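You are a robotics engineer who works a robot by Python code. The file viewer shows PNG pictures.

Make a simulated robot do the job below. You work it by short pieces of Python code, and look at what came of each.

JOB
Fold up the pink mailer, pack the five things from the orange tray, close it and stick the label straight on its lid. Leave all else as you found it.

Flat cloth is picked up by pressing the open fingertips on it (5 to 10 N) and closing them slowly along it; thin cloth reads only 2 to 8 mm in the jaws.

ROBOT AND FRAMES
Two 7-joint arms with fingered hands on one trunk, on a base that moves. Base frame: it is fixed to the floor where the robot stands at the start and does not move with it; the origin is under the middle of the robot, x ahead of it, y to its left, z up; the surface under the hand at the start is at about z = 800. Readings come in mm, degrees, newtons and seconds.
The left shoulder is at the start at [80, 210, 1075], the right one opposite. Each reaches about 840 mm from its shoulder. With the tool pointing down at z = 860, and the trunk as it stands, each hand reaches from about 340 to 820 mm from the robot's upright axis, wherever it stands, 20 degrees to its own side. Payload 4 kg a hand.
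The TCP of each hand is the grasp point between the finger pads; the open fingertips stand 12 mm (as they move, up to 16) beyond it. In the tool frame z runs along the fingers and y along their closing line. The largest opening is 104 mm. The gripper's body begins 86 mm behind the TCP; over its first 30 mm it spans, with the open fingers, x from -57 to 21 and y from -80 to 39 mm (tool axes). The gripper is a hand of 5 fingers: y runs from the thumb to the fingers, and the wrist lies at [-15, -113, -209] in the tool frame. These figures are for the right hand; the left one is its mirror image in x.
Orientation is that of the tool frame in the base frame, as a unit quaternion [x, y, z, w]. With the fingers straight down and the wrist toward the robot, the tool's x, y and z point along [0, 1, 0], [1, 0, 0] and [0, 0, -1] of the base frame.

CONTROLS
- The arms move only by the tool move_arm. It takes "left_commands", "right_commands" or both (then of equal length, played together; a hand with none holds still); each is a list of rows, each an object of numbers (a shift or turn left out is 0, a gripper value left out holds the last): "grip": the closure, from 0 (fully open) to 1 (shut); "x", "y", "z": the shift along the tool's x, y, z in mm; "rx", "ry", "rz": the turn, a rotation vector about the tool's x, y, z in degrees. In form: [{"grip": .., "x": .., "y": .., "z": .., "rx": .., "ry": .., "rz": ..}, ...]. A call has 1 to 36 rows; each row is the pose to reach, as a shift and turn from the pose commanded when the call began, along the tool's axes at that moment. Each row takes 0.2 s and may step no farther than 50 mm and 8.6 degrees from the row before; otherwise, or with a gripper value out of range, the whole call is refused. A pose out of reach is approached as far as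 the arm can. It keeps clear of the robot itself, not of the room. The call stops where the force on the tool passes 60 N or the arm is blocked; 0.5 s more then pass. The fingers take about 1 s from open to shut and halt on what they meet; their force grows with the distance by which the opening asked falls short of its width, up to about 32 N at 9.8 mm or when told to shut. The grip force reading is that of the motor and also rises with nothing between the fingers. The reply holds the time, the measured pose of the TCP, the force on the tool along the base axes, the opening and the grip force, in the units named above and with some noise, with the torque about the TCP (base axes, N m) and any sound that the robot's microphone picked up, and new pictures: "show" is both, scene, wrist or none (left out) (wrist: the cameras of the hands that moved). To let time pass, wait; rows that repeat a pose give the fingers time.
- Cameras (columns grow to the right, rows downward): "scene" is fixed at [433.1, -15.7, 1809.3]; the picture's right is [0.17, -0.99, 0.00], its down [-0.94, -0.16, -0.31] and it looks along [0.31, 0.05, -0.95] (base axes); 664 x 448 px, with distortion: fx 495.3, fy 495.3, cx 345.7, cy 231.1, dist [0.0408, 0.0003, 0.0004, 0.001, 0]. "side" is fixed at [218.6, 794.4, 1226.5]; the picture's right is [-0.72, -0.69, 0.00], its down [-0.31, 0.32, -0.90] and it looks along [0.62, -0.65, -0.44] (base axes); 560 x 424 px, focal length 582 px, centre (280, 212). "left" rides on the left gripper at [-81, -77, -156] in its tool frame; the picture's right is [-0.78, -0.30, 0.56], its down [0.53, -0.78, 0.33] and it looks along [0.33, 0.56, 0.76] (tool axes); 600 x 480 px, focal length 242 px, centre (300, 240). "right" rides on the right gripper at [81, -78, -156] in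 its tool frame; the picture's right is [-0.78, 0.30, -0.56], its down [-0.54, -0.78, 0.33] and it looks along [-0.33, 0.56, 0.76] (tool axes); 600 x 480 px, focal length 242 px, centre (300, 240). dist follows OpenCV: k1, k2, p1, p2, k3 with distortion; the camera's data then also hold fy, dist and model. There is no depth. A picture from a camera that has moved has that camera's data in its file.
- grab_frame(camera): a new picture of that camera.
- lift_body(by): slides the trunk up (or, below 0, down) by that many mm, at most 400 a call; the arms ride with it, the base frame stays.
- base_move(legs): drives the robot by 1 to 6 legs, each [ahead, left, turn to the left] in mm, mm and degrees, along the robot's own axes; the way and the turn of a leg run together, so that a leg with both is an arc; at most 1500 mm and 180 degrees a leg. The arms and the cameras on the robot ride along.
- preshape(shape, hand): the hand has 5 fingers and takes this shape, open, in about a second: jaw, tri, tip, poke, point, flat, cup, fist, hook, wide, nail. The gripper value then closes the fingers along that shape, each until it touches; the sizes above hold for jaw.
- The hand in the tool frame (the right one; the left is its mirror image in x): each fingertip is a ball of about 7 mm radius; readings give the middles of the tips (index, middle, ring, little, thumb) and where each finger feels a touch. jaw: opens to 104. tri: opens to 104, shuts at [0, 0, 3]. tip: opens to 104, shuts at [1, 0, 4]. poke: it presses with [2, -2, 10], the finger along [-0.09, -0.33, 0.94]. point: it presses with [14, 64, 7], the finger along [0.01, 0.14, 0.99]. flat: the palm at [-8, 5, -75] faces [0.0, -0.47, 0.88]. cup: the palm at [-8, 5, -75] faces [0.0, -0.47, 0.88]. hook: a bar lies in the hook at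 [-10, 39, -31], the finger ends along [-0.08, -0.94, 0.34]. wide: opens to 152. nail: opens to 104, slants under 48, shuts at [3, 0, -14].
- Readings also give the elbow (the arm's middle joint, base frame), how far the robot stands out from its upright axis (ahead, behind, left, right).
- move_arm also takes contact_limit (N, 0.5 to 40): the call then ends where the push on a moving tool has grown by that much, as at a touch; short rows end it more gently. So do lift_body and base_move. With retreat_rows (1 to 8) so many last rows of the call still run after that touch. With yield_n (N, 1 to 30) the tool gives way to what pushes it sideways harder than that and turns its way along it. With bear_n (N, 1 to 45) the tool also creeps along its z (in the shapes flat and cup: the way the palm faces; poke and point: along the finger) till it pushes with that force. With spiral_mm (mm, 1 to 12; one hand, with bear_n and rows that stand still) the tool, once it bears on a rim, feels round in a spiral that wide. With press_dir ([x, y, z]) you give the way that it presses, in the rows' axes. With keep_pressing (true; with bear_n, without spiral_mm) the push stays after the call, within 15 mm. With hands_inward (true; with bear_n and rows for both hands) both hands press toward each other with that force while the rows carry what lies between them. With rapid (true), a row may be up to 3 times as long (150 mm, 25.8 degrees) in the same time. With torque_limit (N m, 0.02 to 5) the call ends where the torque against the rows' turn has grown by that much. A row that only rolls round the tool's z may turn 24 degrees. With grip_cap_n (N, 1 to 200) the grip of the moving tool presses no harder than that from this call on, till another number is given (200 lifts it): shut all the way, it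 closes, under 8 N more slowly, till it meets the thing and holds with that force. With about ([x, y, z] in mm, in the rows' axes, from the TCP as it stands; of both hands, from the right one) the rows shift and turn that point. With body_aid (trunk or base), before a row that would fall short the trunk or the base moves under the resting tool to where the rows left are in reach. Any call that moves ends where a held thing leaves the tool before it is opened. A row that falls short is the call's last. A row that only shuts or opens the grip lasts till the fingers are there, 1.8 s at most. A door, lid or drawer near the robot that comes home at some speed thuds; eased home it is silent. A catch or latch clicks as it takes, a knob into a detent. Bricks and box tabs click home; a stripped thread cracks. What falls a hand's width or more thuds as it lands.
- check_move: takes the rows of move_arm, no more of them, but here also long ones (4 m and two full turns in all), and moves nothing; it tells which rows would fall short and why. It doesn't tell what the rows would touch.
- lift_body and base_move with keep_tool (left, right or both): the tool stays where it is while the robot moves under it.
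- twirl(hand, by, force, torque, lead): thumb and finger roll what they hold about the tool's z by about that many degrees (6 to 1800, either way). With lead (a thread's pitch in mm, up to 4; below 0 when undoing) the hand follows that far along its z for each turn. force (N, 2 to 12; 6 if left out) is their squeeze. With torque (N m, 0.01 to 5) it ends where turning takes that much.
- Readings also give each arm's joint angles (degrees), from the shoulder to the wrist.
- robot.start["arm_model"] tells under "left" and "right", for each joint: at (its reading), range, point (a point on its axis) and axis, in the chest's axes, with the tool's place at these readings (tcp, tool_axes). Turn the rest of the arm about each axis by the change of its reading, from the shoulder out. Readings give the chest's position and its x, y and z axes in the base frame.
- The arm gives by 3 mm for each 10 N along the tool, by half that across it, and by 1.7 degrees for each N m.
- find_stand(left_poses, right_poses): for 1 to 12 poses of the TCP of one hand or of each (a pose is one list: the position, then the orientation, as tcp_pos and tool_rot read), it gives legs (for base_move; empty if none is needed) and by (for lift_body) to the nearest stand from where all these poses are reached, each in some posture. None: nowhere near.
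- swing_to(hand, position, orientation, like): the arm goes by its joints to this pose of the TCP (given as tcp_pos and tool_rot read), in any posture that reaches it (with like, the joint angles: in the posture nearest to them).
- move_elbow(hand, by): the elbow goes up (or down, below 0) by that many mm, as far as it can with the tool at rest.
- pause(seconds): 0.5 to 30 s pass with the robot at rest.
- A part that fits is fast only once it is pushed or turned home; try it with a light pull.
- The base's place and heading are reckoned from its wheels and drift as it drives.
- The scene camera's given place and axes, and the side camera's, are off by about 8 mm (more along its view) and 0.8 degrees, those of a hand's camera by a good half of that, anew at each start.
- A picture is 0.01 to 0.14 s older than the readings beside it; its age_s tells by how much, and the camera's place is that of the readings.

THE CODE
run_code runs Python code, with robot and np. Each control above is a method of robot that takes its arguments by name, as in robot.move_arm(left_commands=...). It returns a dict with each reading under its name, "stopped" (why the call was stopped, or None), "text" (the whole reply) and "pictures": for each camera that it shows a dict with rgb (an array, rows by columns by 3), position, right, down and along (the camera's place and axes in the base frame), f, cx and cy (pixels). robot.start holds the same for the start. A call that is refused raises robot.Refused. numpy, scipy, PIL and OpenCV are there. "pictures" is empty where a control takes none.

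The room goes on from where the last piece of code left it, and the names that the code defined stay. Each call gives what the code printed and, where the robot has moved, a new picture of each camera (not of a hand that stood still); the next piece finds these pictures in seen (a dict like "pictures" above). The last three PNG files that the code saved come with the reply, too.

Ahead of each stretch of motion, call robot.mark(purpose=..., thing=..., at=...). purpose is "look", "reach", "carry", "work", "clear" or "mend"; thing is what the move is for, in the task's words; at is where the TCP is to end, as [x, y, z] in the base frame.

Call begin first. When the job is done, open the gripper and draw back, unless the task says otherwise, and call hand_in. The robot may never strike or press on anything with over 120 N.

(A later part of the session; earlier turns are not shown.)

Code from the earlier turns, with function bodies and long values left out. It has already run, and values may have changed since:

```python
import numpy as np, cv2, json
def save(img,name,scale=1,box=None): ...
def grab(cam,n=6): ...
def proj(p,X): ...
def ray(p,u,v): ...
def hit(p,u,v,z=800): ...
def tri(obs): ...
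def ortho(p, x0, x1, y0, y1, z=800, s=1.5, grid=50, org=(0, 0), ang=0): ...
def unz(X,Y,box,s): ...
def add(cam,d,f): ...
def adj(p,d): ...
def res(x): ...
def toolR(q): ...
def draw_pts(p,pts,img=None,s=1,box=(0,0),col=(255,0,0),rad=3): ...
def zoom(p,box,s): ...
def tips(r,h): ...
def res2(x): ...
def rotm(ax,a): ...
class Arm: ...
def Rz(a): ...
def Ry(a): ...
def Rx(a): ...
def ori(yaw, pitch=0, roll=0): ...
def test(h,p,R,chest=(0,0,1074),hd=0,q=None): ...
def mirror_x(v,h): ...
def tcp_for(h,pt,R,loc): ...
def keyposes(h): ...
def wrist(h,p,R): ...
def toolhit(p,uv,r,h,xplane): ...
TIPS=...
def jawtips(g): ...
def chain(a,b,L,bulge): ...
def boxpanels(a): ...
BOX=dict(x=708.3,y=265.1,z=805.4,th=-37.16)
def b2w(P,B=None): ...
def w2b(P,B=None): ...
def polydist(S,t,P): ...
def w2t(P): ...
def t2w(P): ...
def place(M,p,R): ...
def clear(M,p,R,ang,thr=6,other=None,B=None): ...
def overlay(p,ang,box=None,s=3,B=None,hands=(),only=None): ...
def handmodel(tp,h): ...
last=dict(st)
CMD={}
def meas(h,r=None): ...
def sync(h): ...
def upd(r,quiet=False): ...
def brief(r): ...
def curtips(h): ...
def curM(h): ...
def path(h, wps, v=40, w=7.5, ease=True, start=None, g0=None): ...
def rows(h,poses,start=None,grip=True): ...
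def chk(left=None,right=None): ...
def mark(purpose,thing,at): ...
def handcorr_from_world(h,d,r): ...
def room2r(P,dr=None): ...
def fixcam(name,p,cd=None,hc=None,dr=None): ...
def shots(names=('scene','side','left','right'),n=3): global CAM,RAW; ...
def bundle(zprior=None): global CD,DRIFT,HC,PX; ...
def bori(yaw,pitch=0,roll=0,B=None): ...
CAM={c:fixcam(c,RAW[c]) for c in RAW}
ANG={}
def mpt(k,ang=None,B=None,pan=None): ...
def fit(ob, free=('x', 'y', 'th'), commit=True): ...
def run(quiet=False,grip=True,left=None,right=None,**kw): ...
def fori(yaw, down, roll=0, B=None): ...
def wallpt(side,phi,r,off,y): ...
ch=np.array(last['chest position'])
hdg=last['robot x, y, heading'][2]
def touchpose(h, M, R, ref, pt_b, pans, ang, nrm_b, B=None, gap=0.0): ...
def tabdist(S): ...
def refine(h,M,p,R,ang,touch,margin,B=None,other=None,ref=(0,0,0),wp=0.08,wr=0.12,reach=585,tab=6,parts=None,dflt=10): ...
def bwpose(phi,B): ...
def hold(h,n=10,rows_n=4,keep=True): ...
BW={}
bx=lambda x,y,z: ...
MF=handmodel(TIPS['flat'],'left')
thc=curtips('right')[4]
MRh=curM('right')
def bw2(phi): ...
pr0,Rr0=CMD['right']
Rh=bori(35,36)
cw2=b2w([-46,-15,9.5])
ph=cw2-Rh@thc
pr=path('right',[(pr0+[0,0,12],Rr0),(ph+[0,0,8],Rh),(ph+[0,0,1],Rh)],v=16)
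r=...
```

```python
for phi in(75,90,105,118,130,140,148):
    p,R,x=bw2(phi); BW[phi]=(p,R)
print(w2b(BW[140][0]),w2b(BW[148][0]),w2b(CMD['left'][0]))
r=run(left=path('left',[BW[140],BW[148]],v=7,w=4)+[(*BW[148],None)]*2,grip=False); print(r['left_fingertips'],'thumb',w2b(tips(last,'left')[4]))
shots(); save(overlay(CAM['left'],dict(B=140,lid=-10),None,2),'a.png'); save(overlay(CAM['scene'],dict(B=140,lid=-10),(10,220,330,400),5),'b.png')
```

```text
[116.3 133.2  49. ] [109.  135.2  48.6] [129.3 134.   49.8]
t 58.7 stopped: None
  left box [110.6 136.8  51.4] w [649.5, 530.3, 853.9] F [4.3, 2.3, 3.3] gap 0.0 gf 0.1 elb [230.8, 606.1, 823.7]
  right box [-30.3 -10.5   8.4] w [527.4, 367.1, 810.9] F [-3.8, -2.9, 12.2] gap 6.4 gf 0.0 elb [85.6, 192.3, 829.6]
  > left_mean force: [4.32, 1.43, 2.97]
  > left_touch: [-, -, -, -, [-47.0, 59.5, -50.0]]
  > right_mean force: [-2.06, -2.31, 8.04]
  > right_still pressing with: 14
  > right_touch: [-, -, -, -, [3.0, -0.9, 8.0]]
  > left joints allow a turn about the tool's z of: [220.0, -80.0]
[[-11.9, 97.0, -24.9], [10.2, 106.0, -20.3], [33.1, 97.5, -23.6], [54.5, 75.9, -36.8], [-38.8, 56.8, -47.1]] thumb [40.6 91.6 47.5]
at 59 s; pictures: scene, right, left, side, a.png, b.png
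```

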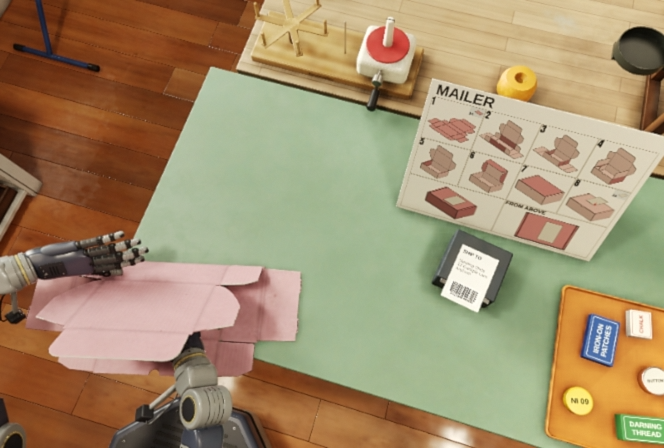

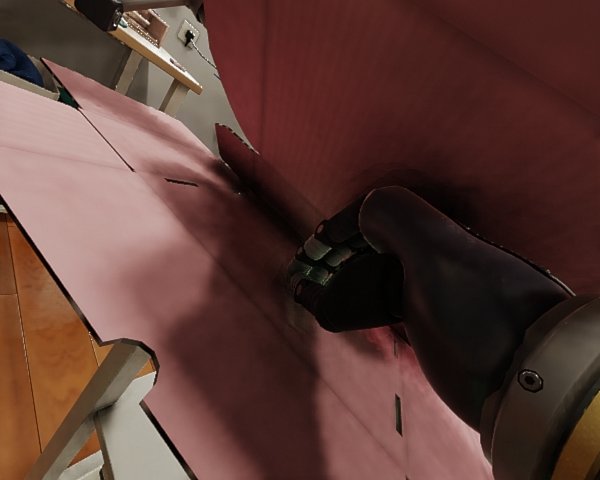

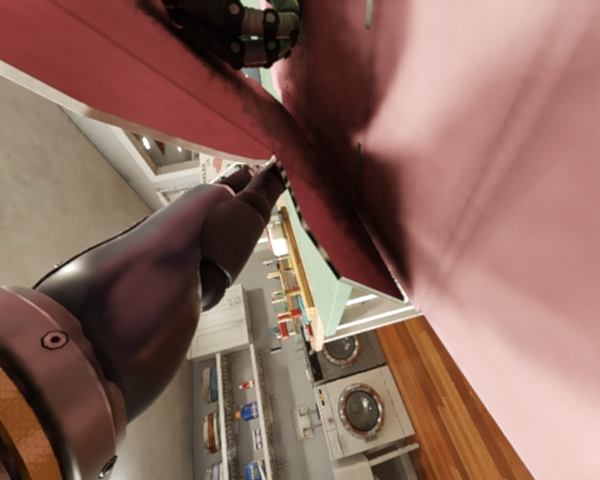

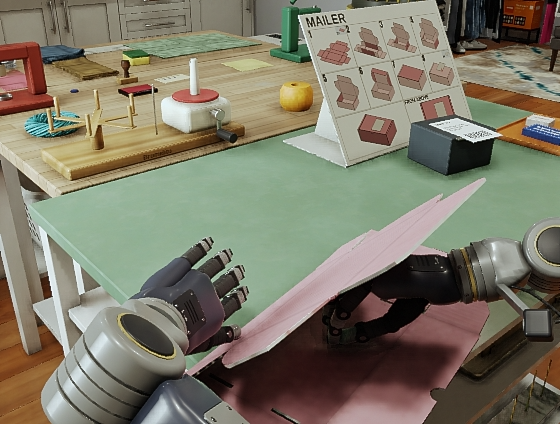

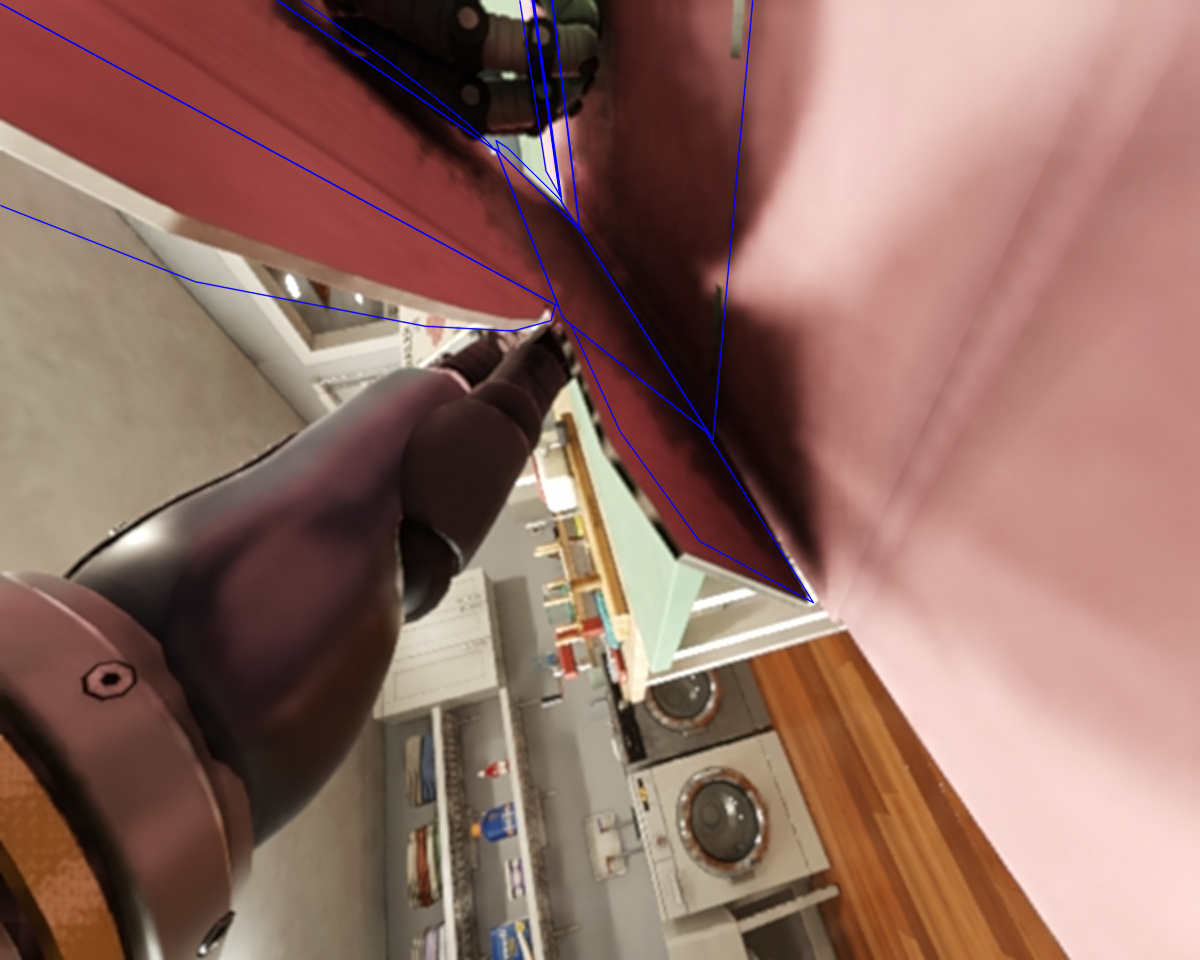

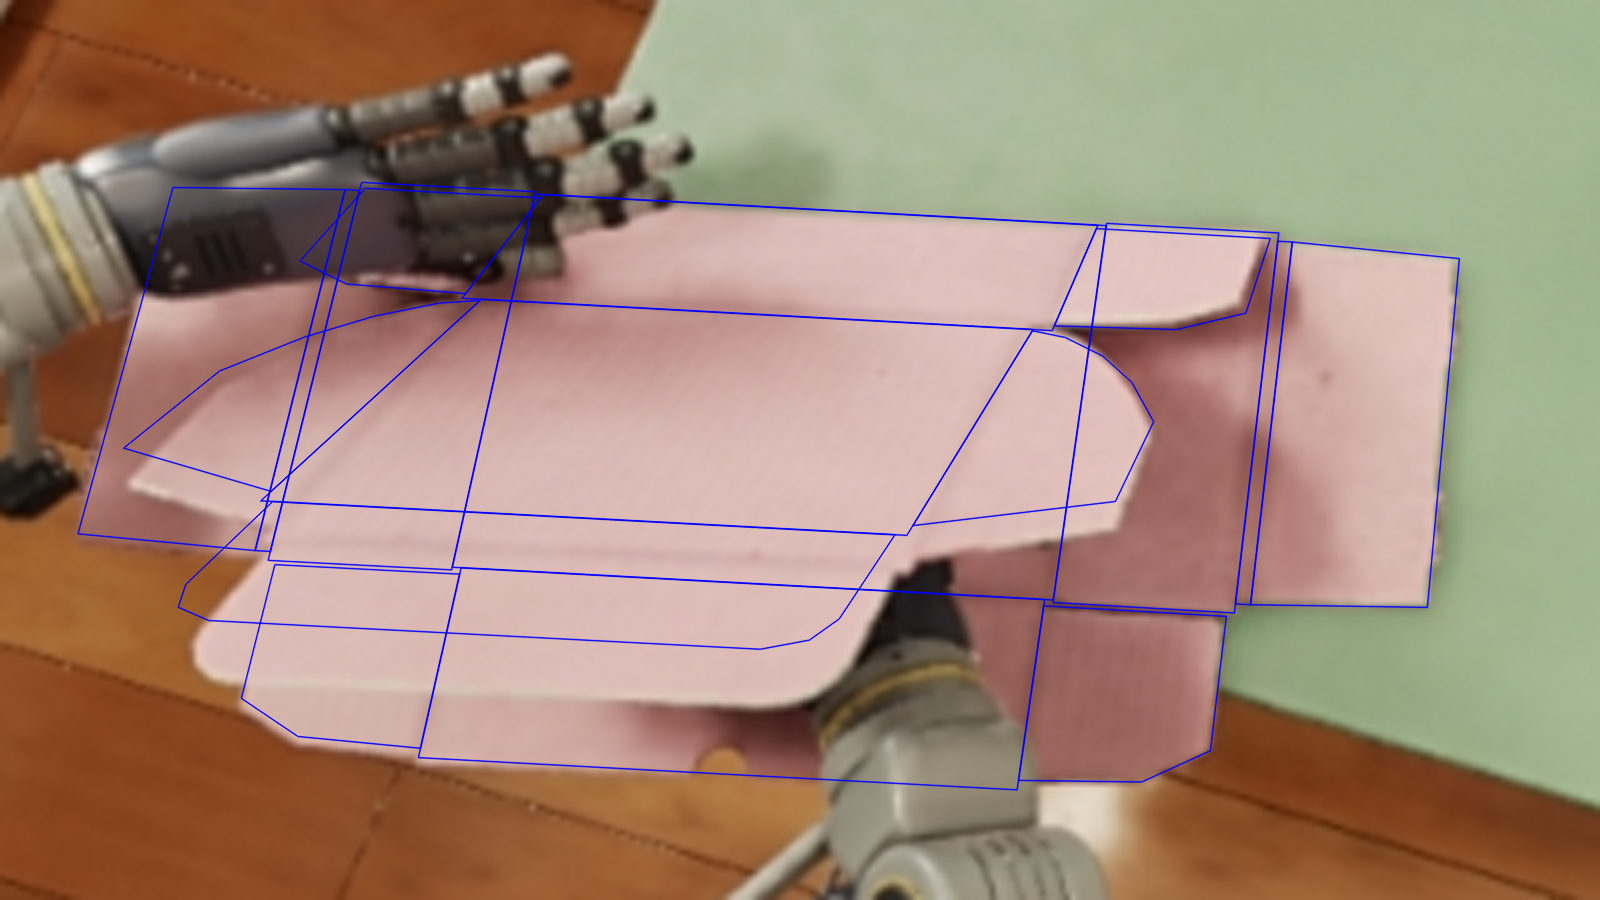

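```python
mark('clear','pink mailer',BW[75][0])
r=run(left=path('left',[BW[130],BW[105],BW[90],(BW[75][0]+bx(0,10,4),BW[75][1])],v=18,w=6),grip=False); print(r['left_fingertips'],'thumb',w2b(tips(last,'left')[4]))
shots(); save(overlay(CAM['side'],dict(B=86,lid=0),None,2),'a.png'); save(zoom(CAM['scene'],(10,170,330,400),5),'b.png')
```

```text
t 60.8 stopped: None
  left box [173.5 128.4  18.3] w [713.0, 529.5, 820.8] F [1.2, -1.0, 0.1] gap 0.0 gf 0.1 elb [368.1, 638.2, 882.9]
  right box [-29.3  -7.   17.4] w [528.0, 370.7, 819.9] F [3.0, 2.9, 16.9] gap 8.2 gf 0.2 elb [89.8, 190.7, 829.4]
  > left_touch: [-, -, -, -, [-47.9, 63.4, -48.5]]
  > right_still pressing with: 14
  > right_touch: [-, -, -, -, [3.7, -12.8, 11.4]]
  > left joints allow a turn about the tool's z of: [90.0, -290.0]
[[-11.9, 97.0, -24.9], [10.2, 106.0, -20.3], [33.1, 97.5, -23.6], [54.5, 75.9, -36.8], [-40.4, 56.9, -47.5]] thumb [105.4  98.   57.8]
at 61 s; pictures: scene, right, left, side, a.png, b.png
```

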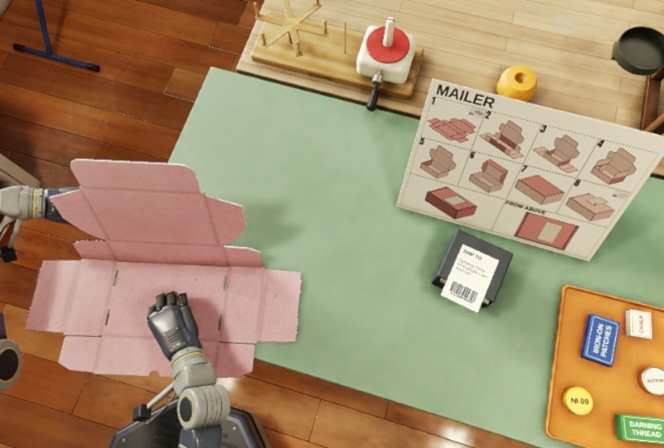

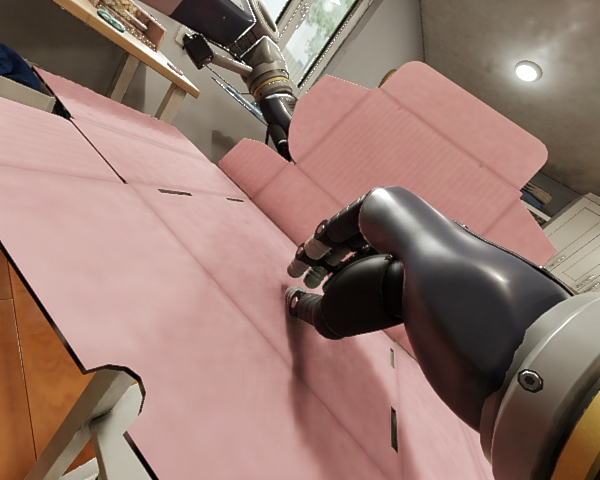

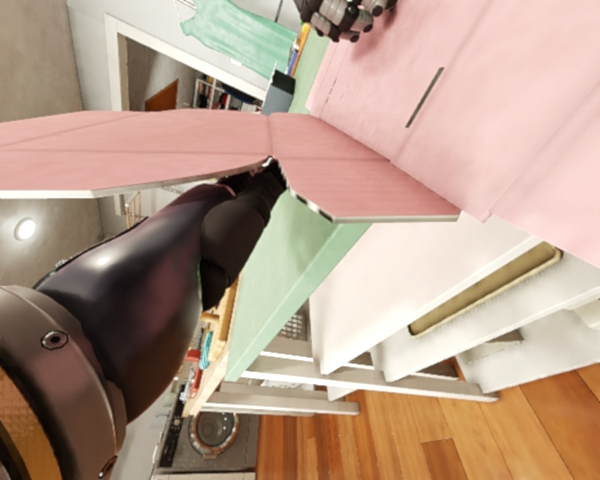

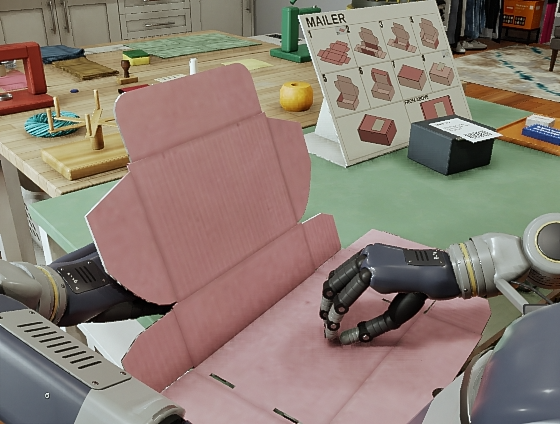

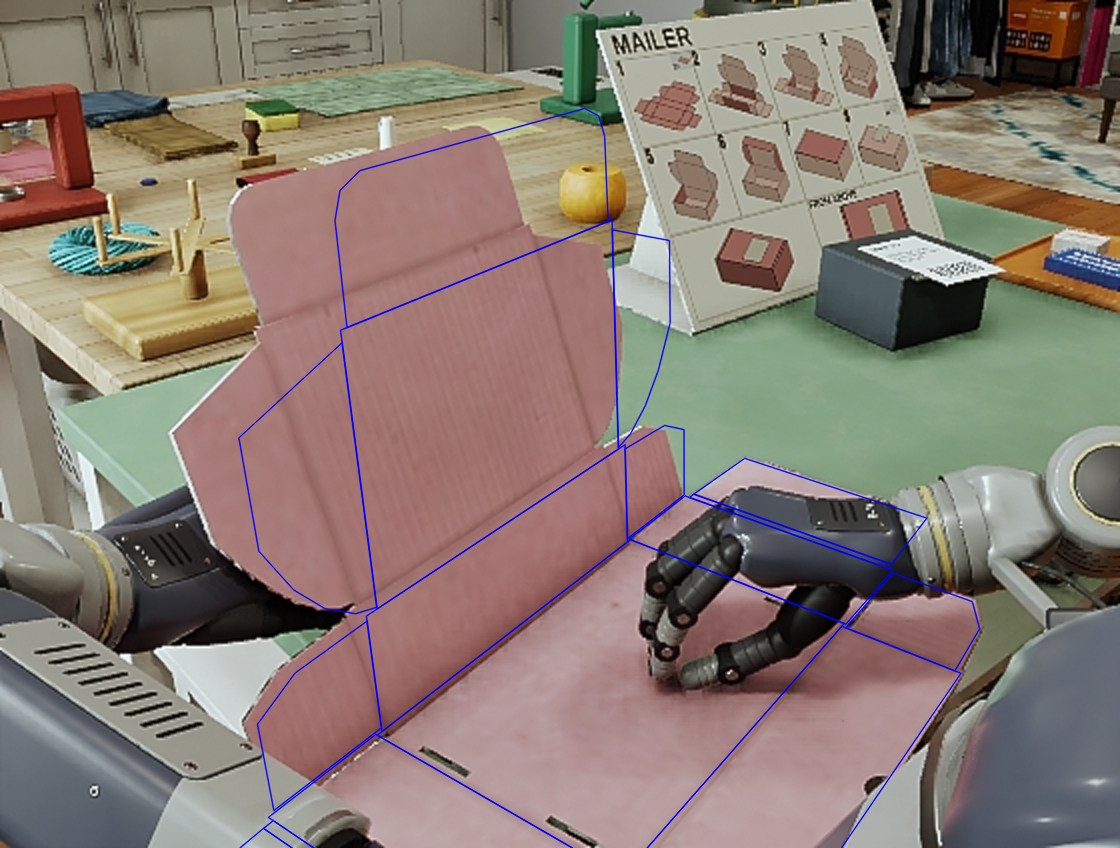

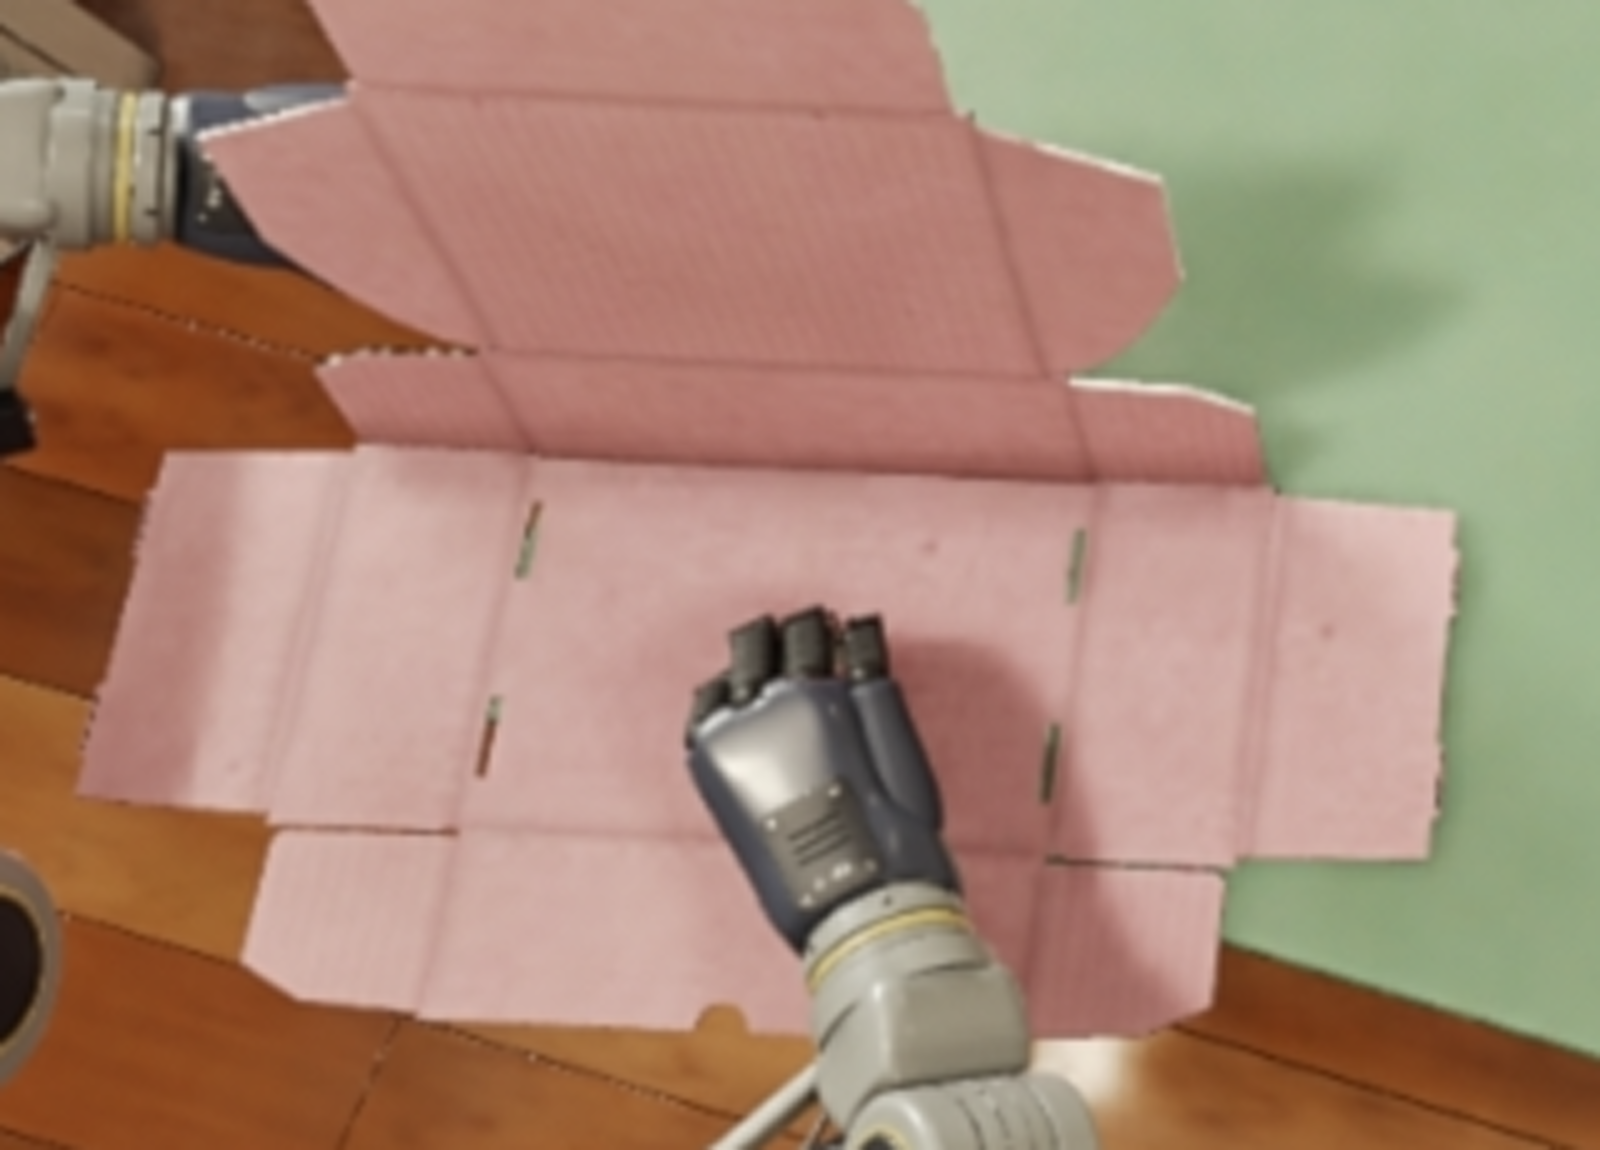

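```python
r=upd(robot.pause(seconds=1.5)); print(r['left_ft_torque'],r['left_fingertips'])
shots(); ANG.update(B=72,lid=0)
fit([('scene',(10,170),5,dict(iLF=(77,793),iLB=(165,452),iRF=(1426,856),iRB=(1456,512),sRF=(1051,763),sRB=(1076,566),sLF=(488,737),sLB=(529,539),FL=(457,831),FR=(1049,859),eLF=(241,962),eRF=(1213,1003),spot=(930,546),spot2=(1328,630),eRB=(1255,413),eRB2=(1190,390),eLB=(316,372),wR=(1163,180),wR2=(1185,277),wL=(198,140),lidR=(971,116),lidL=(350,85),bR=(1068,380))),
 ('side',(0,0),2,dict(wL=(175,433),lidL=(257,328),lidR=(530,226),hL=(350,606),eRB=(664,430)))],free=('x','y','th','B','lid'))
print(w2t([BOX['x'],BOX['y'],800]))
```

```text
t 62.3 stopped: None
  left box [173.2 128.5  18.8] w [712.7, 529.6, 821.3] F [0.6, -0.6, 0.2] gap 0.0 gf 0.1 elb [368.1, 638.2, 882.9]
  right box [-29.5  -7.5  17.9] w [527.8, 370.2, 820.4] F [1.9, 0.4, 15.3] gap 5.4 gf 0.0 elb [89.8, 190.7, 829.4]
  > left_mean force: [0.7, -0.06, -0.02]
  > left_touch: [-, -, -, -, [-50.6, 62.0, -47.9]]
  > right_mean force: [2.89, 2.2, 14.33]
  > right_still pressing with: 14
  > right_touch: [-, -, -, -, [4.2, -12.8, 11.1]]
[-0.01, 0.04, 0.04] [[-11.9, 97.0, -24.9], [10.2, 106.0, -20.3], [33.1, 97.5, -23.6], [54.5, 75.9, -36.8], [-40.8, 56.2, -46.7]]
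{'x': 552.6, 'y': 380.3, 'th': 7.4, 'B': 68.6, 'lid': 1.4} res {'sc:wL': (-0.4, -1.6), 'si:wL': (-3.4, -1.2)}
[ 58.5 122.1  -0.8]
at 62 s; pictures: scene, side
```

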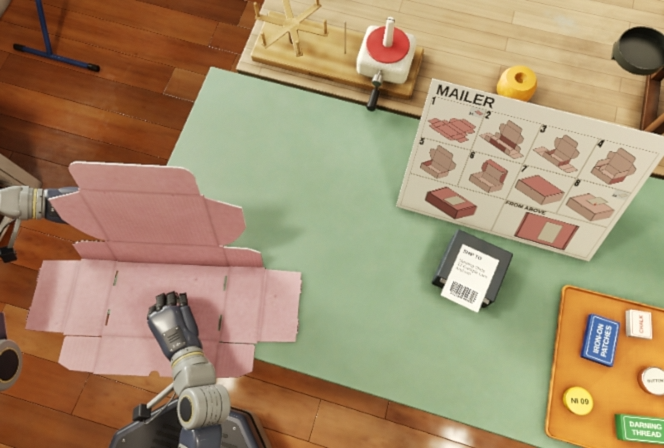

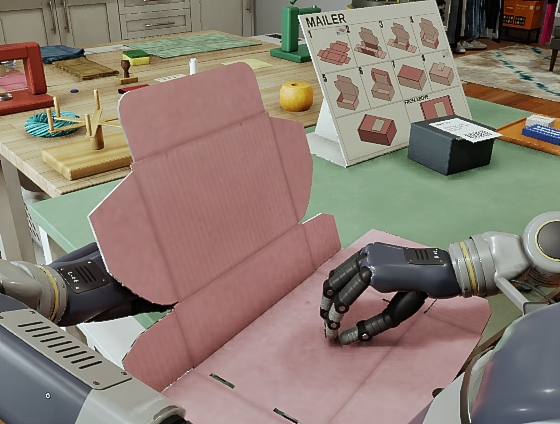

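```python
ANG.update(B=64,lid=0)
MRo=handmodel(jawtips(0.0),'right')
Hp,HR=b2w([18,-42,11]),bori(88,0.8); HS=place(MRo,Hp,HR)
print('holder',clear(MRo,Hp,HR,dict(ANG,F=172),12),'|',clear(MRo,Hp,HR,dict(ANG,F=120),12))
def fwpose(phi):
    I=lambda ys:np.interp(phi,[0,30,60,90,120,150,175],ys); a=np.radians(phi)
    R=fori(I([-62,-62,-62,-62,-60,-58,-58]),I([-3,6,16,24,30,34,36]),I([0,-4,-8,-8,0,8,10]))
    w=I([0,0,0,0,0.5,1,1]); ref=TIPS['flat'][3]*(1-w)*0.5+TIPS['flat'][2]*(0.5+0.5*w)*(1-0.5*w)+TIPS['flat'][1]*0.5*w
    p=touchpose('left',MF,R,ref,wallpt(-1,phi,I([60,60,58,58,56,56,56]),8,I([55,55,58,62,70,75,75])),['F','eFL'],dict(F=phi),np.array([-np.sin(a),0,-np.cos(a)]))
    return refine('left',MF,p,R,dict(ANG,F=phi),['F'],dict(eFL=4,base=3,SL=6),ref=ref,other=HS)
FW={}; q=np.array([30,-35,-8,120,55,-80,-92.])
for phi in(0,15,30,45,60,75,90,105,120,135,150,162,172):
    p,R,x=fwpose(phi); FW[phi]=(p,R); q,e,ea,P=test('left',p,R,ch,hdg,q)
    S=place(MF,p,R); S[:,:3]=w2b(S[:,:3]); d=polydist(S,*boxpanels(dict(F=phi))['F']); i=d.argmin(); c=S[i,:3]
    print(phi,x,'r',round(np.hypot(c[0]+78,c[2])),'Y',round(c[1]),q,e,'wr',(P[5]-ch)@Rz(hdg),clear(MF,p,R,dict(ANG,F=phi),8,other=HS))
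```

```text
holder base-th3:1 F-ff3:11 TABLE-th3:2 | base-th3:1 TABLE-th3:2
0 [ 0.  0.  0.  0.  0. -0.] r 78 Y 103 [  21.5  -48.4    0.5  112.7   77.2  -64.3 -108.8] 0.0 wr [ 115.5  225.9 -295.6] F-lf1:0 eFL-lf1:7
15 [ 0.  0.  0.  0.  0. -0.] r 76 Y 96 [ 13.4 -51.4   1.2 121.2  71.6 -59.  -96.3] 0.0 wr [ 117.   223.  -255.6] F-lf2:0
30 [ 0.  0.  0.  0.  0. -0.] r 75 Y 90 [  7.7 -52.    1.4 129.   62.6 -57.6 -81.2] 0.0 wr [ 124.9  220.  -216.2] F-lf2:0
45 [0. 0. 0. 0. 0. 0.] r 72 Y 85 [  3.  -48.6   1.9 135.7  51.8 -61.6 -63.9] 0.0 wr [ 139.7  217.8 -177.8] F-lf2:0
60 [0. 0. 0. 0. 0. 0.] r 74 Y 86 [ -3.  -40.6   3.9 140.3  42.7 -70.2 -46.5] 0.0 wr [ 159.7  215.  -143.4] F-lf2:0
75 [0. 0. 0. 0. 0. 0.] r 61 Y 76 [-12.  -30.8   9.8 142.2  38.1 -79.6 -34.1] 0.0 wr [ 179.9  212.6 -117.5] F-lf3:0
90 [0. 0. 0. 0. 0. 0.] r 63 Y 77 [-23.5 -20.6  19.7 141.9  35.9 -90.1 -25.5] 0.0 wr [201.6 209.6 -97. ] F-lf3:-0
105 [0. 0. 0. 0. 0. 0.] r 64 Y 90 [-34.4 -15.9  32.4 140.9  34.8 -95.8 -26.1] 0.0 wr [214.6 214.2 -87.3] F-lf3:-0
120 [0. 0. 0. 0. 0. 0.] r 68 Y 101 [ -44.3  -11.    43.9  138.9   32.  -101.2  -29.4] 0.0 wr [229.8 216.9 -81.2] F-lf3:0
135 [0. 0. 0. 0. 0. 0.] r 57 Y 79 [ -49.6   -6.6   50.5  137.    27.8 -104.7  -34.6] 0.0 wr [242.1 217.5 -78.1] F-rf3:-0
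150 [0. 0. 0. 0. 0. 0.] r 65 Y 84 [ -48.4   -1.5   50.2  134.1   21.9 -106.9  -41.5] 0.0 wr [257.5 215.9 -78.9] F-rf3:-0
162 [0. 0. 0. 0. 0. 0.] r 48 Y 66 [ -46.5   -1.2   47.9  132.    20.3 -105.6  -43.2] 0.0 wr [265.6 214.3 -85.8] F-mf3:0
172 [0. 0. 0. 0. 0. 0.] r 48 Y 67 [ -45.1   -1.2   45.9  130.7   19.2 -104.6  -44.3] 0.0 wr [270.5 212.5 -90.8] F-mf3:0
at 62 s; pictures: none, as the robot has not moved
```

```python
def fwpose(phi):
    I=lambda ys:np.interp(phi,[0,30,60,90,120,150,175],ys); a=np.radians(phi)
    R=fori(I([-74,-73,-70,-66,-62,-60,-60]),I([-4,4,14,23,30,34,36]),I([4,0,-6,-8,0,8,10]))
    w=I([0,0,0,0,0.5,1,1]); ref=TIPS['flat'][3]*(1-w)*0.5+TIPS['flat'][2]*(0.5+0.5*w)*(1-0.5*w)+TIPS['flat'][1]*0.5*w
    p=touchpose('left',MF,R,ref,wallpt(-1,phi,I([62,58,54,52,52,54,58]),8,I([62,60,60,62,70,75,75])),['F','eFL'],dict(F=phi),np.array([-np.sin(a),0,-np.cos(a)]))
    return refine('left',MF,p,R,dict(ANG,F=phi),['F'],dict(eFL=3,base=3,SL=6),ref=ref,other=HS)
FW={}; q=np.array([30,-35,-8,120,55,-80,-92.])
for phi in(0,15,30,45,60,75,90,105,120,135,150,162,172):
    p,R,x=fwpose(phi); FW[phi]=(p,R); q,e,ea,P=test('left',p,R,ch,hdg,q)
    S=place(MF,p,R); S[:,:3]=w2b(S[:,:3]); d=polydist(S,*boxpanels(dict(F=phi))['F']); i=d.argmin(); c=S[i,:3]
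    print(phi,x,'r',round(np.hypot(c[0]+78,c[2])),'Y',round(c[1]),'tcp',w2b(p),e,'wr',(P[5]-ch)@Rz(hdg),clear(MF,p,R,dict(ANG,F=phi),8,other=HS))
def fpose(pt,yaw,dn,roll=0,i=1): R=fori(yaw,dn,roll); return tcp_for('left',b2w(pt),R,TIPS['flat'][i]),R
p0,R0=CMD['left']; print('mid tip',w2b(p0+R0@mirror_x(TIPS['flat'][1],'left')))
way=[(p0+bx(14,10,-4),R0),(p0+bx(14,120,-4),R0),fpose([120,225,62],-84,12,8),fpose([-120,170,45],-78,10,4),fpose([-205,95,25],-78,4,4),fpose([-208,70,-22],-77,-3,4),(FW[0][0]+[0,0,-6],FW[0][1])]
pl=path('left',way,v=42)
for p,R,g in pl: print(clear(MF,p,R,ANG,10,other=HS),end=' | ')
chk(left=pl+[(*FW[k],0) for k in FW])
```

```text
0 [-3.5 -1.5  0.3 -0.  -0.4  1.7] r 76 Y 111 tcp [-197.6  103.6  -98.2] 0.0 wr [ 139.5  260.7 -303.6] F-lf1:0 eFL-lf1:3
15 [-1.7 -1.5  0.6  0.3 -0.2  1. ] r 75 Y 109 tcp [-202.   107.1  -76.3] 0.0 wr [ 144.1  257.7 -266.4] F-lf1:0 eFL-lf1:3
30 [-0.1 -0.1  0.1  0.  -0.   0. ] r 75 Y 108 tcp [-201.7  111.1  -54.5] 0.0 wr [ 154.   256.9 -232.1] F-lf1:0 eFL-lf1:3
45 [ 0.  0.  0.  0.  0. -0.] r 78 Y 106 tcp [-200.2  113.   -30. ] 0.0 wr [ 163.4  249.5 -192.7] F-lf1:0 eFL-lf1:5
60 [0. 0. 0. 0. 0. 0.] r 72 Y 94 tcp [-194.   113.7   -7.8] 0.0 wr [ 178.6  241.3 -157.1] F-lf2:-0
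75 [0. 0. 0. 0. 0. 0.] r 56 Y 76 tcp [-183.4  114.6    8.7] 0.0 wr [ 193.3  232.1 -129. ] F-lf3:-0
90 [0. 0. 0. 0. 0. 0.] r 57 Y 77 tcp [-172.8  114.6   20.4] 0.0 wr [ 209.4  222.  -106.7] F-lf3:0
105 [0. 0. 0. 0. 0. 0.] r 60 Y 90 tcp [-156.3  130.    23.9] 0.0 wr [218.9 222.9 -93.7] F-lf3:-0
120 [0. 0. 0. 0. 0. 0.] r 64 Y 100 tcp [-138.   143.    25.3] 0.0 wr [232.  221.6 -84.2] F-lf3:-0
135 [0. 0. 0. 0. 0. 0.] r 54 Y 79 tcp [-119.5  152.9   25.2] 0.0 wr [244.7 222.3 -80.1] F-rf3:-0
150 [0. 0. 0. 0. 0. 0.] r 63 Y 83 tcp [-99.  159.7  22.2] 0.0 wr [260.3 220.6 -79.7] F-rf3:-0
162 [0. 0. 0. 0. 0. 0.] r 48 Y 67 tcp [-89.8 160.6  14.6] 0.0 wr [270.  219.4 -85.9] F-mf3:0
172 [0. 0. 0. 0. 0. 0.] r 49 Y 67 tcp [-83.9 161.3   8.7] 0.0 wr [276.3 217.9 -90.6] F-mf3:-0
mid tip [153.1  37.7  75.7]
B-th3:6 lid-th3:8 eBL-th2:6 wL-palm:4 | eBL-th3:6 | eBL-th3:9 |  |  |  |  |  |  |  |  |  |  |  |  |  |  |  | F-lf2:8 | F-lf1:6 eFL-lf1:8 | check: left hand would fall short: row 15, 16, 17, 18, 19, 20, 21, 22, 23, 24 (row 15: joint 1, 3 at its end (1 is at the shoulder); short by 11.0 mm and 1.0 degrees; another posture of the arm reaches the last pose; with body_aid the robot looks for a place from which the rows are in reach)
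left fingertips at the last pose, as now bent (base frame): [[490.0, 437.0, 821.0], [513.0, 442.0, 818.0], [528.0, 460.0, 826.0], [533.0, 487.0, 844.0], [442.0, 452.0, 845.0]]
at 62 s; pictures: scene, side
```

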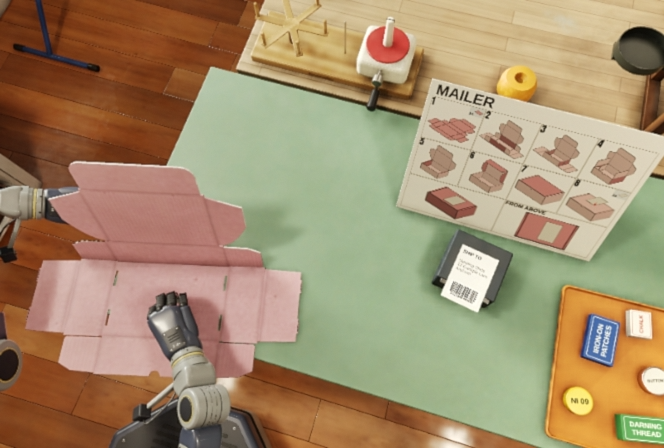

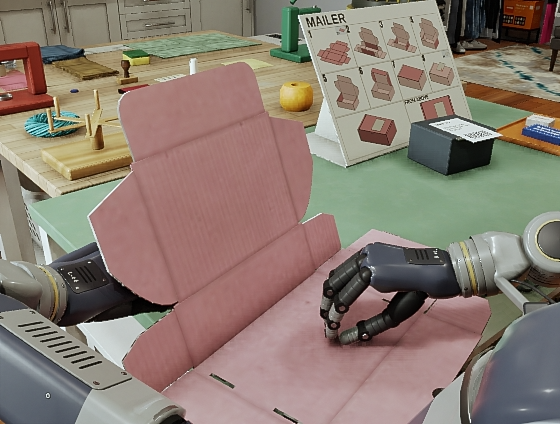

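```python
MY=np.diag([1,-1,1.]); MX=np.diag([-1,1,1.])
def mir(pose):
    p,R=pose[:2]; Rb=Rz(BOX['th']); return (b2w(MY@w2b(p)),Rb@MY@Rb.T@R@MX)+tuple(pose[2:])
MFr=handmodel(TIPS['flat'],'right'); MLo=handmodel(jawtips(0),'left')
FWr={k:mir(v) for k,v in FW.items()}
HL=(b2w([18,38,11]),bori(-86,0.8)); HS=place(MLo,*HL)
print(clear(MLo,*HL,dict(ANG,F=172),12), w2t(HL[0]+HL[1]@mirror_x(TIPS['jaw0'][4],'left')))
sync('right'); p0,R0=CMD['left']; pr0,Rr0=CMD['right']
hovL=(b2w([25,215,95]),bori(-86,20))
pl=path('left',[(p0+bx(14,10,-4),R0),(p0+bx(14,122,-4),R0),(b2w([130,270,70]),bori(-88,22,12)),hovL],v=42)
hovR=mir(fpose([-205,90,75],-74,12,4)); hovR=(hovR[0],hovR[1])
pr=path('right',[(pr0+[0,0,25],Rr0),hovR],v=30)
pr=[(pr0,Rr0,None)]*3+pr
for p,R,g in pl: print(clear(MF,p,R,ANG,10),end=' | ')
print(); 
for p,R,g in pr: print(clear(MRh,p,R,ANG,10),end=' | ')
print(clear(MFr,*hovR,ANG,40),clear(MLo,*hovL,ANG,40))
pr2=path('right',[mir(fpose([-208,70,-22],-75,-3,4)),(FWr[0][0]+[0,0,-6],FWr[0][1])],start=hovR,v=36)
pl2=path('left',[(HL[0]+[0,0,40],HL[1]),HL],start=hovL)
for p,R,g in pr2: print(clear(MFr,p,R,ANG,10),end=' | ')
for k in FWr: print(k,clear(MFr,*FWr[k],dict(ANG,F=k),8,other=HS),end=' | ')
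chk(right=pr+pr2+[(*FWr[k],0) for k in FWr]); chk(left=pl+pl2)
```

```text
base-th3:1 F-th3:10 TABLE-th3:2 [49.4 23.7  9.9]
B-th3:6 lid-th3:8 eBL-th2:6 wL-palm:4 | eBL-th3:6 | eBL-th3:8 |  |  | wL-mf3:-3 | wL-rf3:3 |  |  |  | 
base-th3:2 TABLE-th3:3 | base-th3:2 TABLE-th3:3 | base-th3:2 TABLE-th3:3 |  |  |  |  |  |  |  |  |  |  |  |  
 |  |  |  |  | F-lf2:7 eFR-lf2:10 | F-lf1:6 eFR-lf1:8 | 0 F-lf1:0 eFR-lf1:3 | 15 F-lf1:0 eFR-lf1:3 | 30 F-lf1:0 eFR-lf1:3 | 45 F-lf1:0 eFR-lf1:5 | 60 F-lf2:0 | 75 F-lf3:-0 | 90 F-lf3:0 | 105 F-lf3:-0 | 120 F-lf3:-0 | 135 F-rf3:-0 | 150 F-rf3:-0 | 162 F-mf3:0 | 172 F-mf3:-0 | check: right hand would fall short: row 30, 31, 32, 33, 34 (row 30: joint 1 at its end (1 is at the shoulder); short by 3.0 mm and 1.0 degrees; another posture of the arm reaches the last pose; with body_aid the robot looks for a place from which the rows are in reach)
right fingertips at the last pose, as now bent (base frame): [[488.0, 219.0, 797.0], [504.0, 213.0, 799.0], [519.0, 210.0, 805.0], [534.0, 209.0, 819.0], [487.0, 197.0, 802.0]]
check: every row is in reach
left fingertips at the last pose, as now bent (base frame): [[574.0, 323.0, 840.0], [597.0, 319.0, 835.0], [618.0, 331.0, 839.0], [634.0, 357.0, 851.0], [537.0, 358.0, 862.0]]
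at 62 s; pictures: scene, side
```

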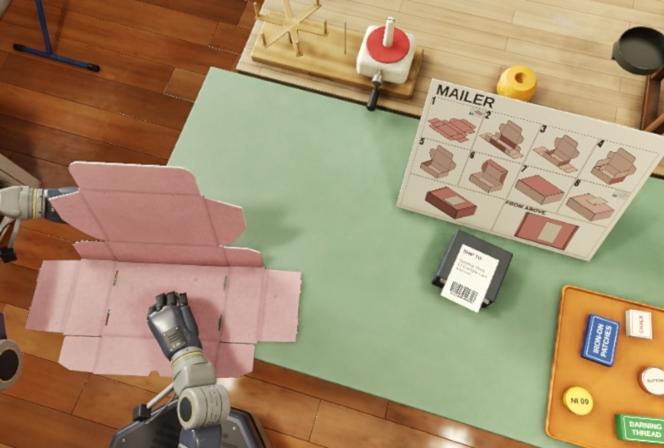

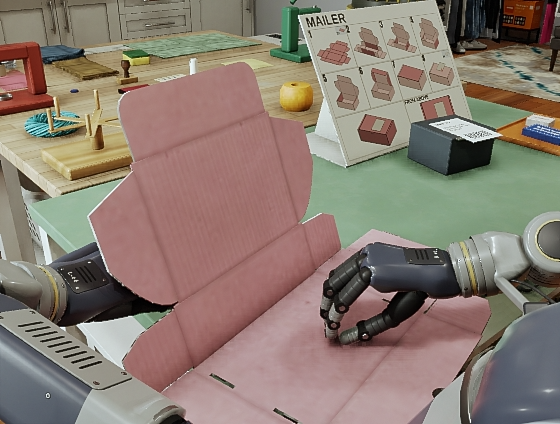

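```python
hovL=(b2w([25,230,90]),bori(-86,15))
pl=path('left',[(p0+bx(14,10,-4),R0),(p0+bx(14,135,-4),R0),(b2w([125,298,55]),bori(-88,22,12)),(b2w([70,285,75]),bori(-87,18,6)),hovL],v=42)
print([clear(MF,p,R,ANG,10) for p,R,g in pl])
mark('clear','pink mailer',hovL[0])
r=run(left=pl,right=pr,grip=False); print(r['left_joint angles'],r['right_joint angles'])
shots(); save(zoom(CAM['scene'],(10,120,330,400),4),'b.png'); save(overlay(CAM['side'],ANG,None,2),'a.png')
```

```text
['B-th3:6 lid-th3:8 eBL-th2:6 wL-palm:4', 'eBL-th3:6', 'eBL-th3:10', '', '', '', '', '', '', '']
t 67.2 stopped: None
  left box [ 25.  229.2  88.8] w [547.7, 610.8, 891.3] F [0.2, -0.6, 0.3] gap 0.0 gf 0.1 elb [301.8, 731.0, 874.2]
  right box [-236.2 -184.    20. ] w [342.1, 167.3, 822.5] F [0.0, 0.2, 0.1] gap 4.8 gf 0.1 elb [41.9, 29.0, 895.0]
  > left joints allow a turn about the tool's z of: [130.0, -110.0]
  > right joints allow a turn about the tool's z of: [80.0, -70.0]
[52.3, 36.9, -27.1, 93.4, 77.7, -111.8, -60.7] [-66.4, -39.1, 84.2, 116.4, 94.4, -98.1, -79.7]
at 67 s; pictures: scene, right, left, side, b.png, a.png
```

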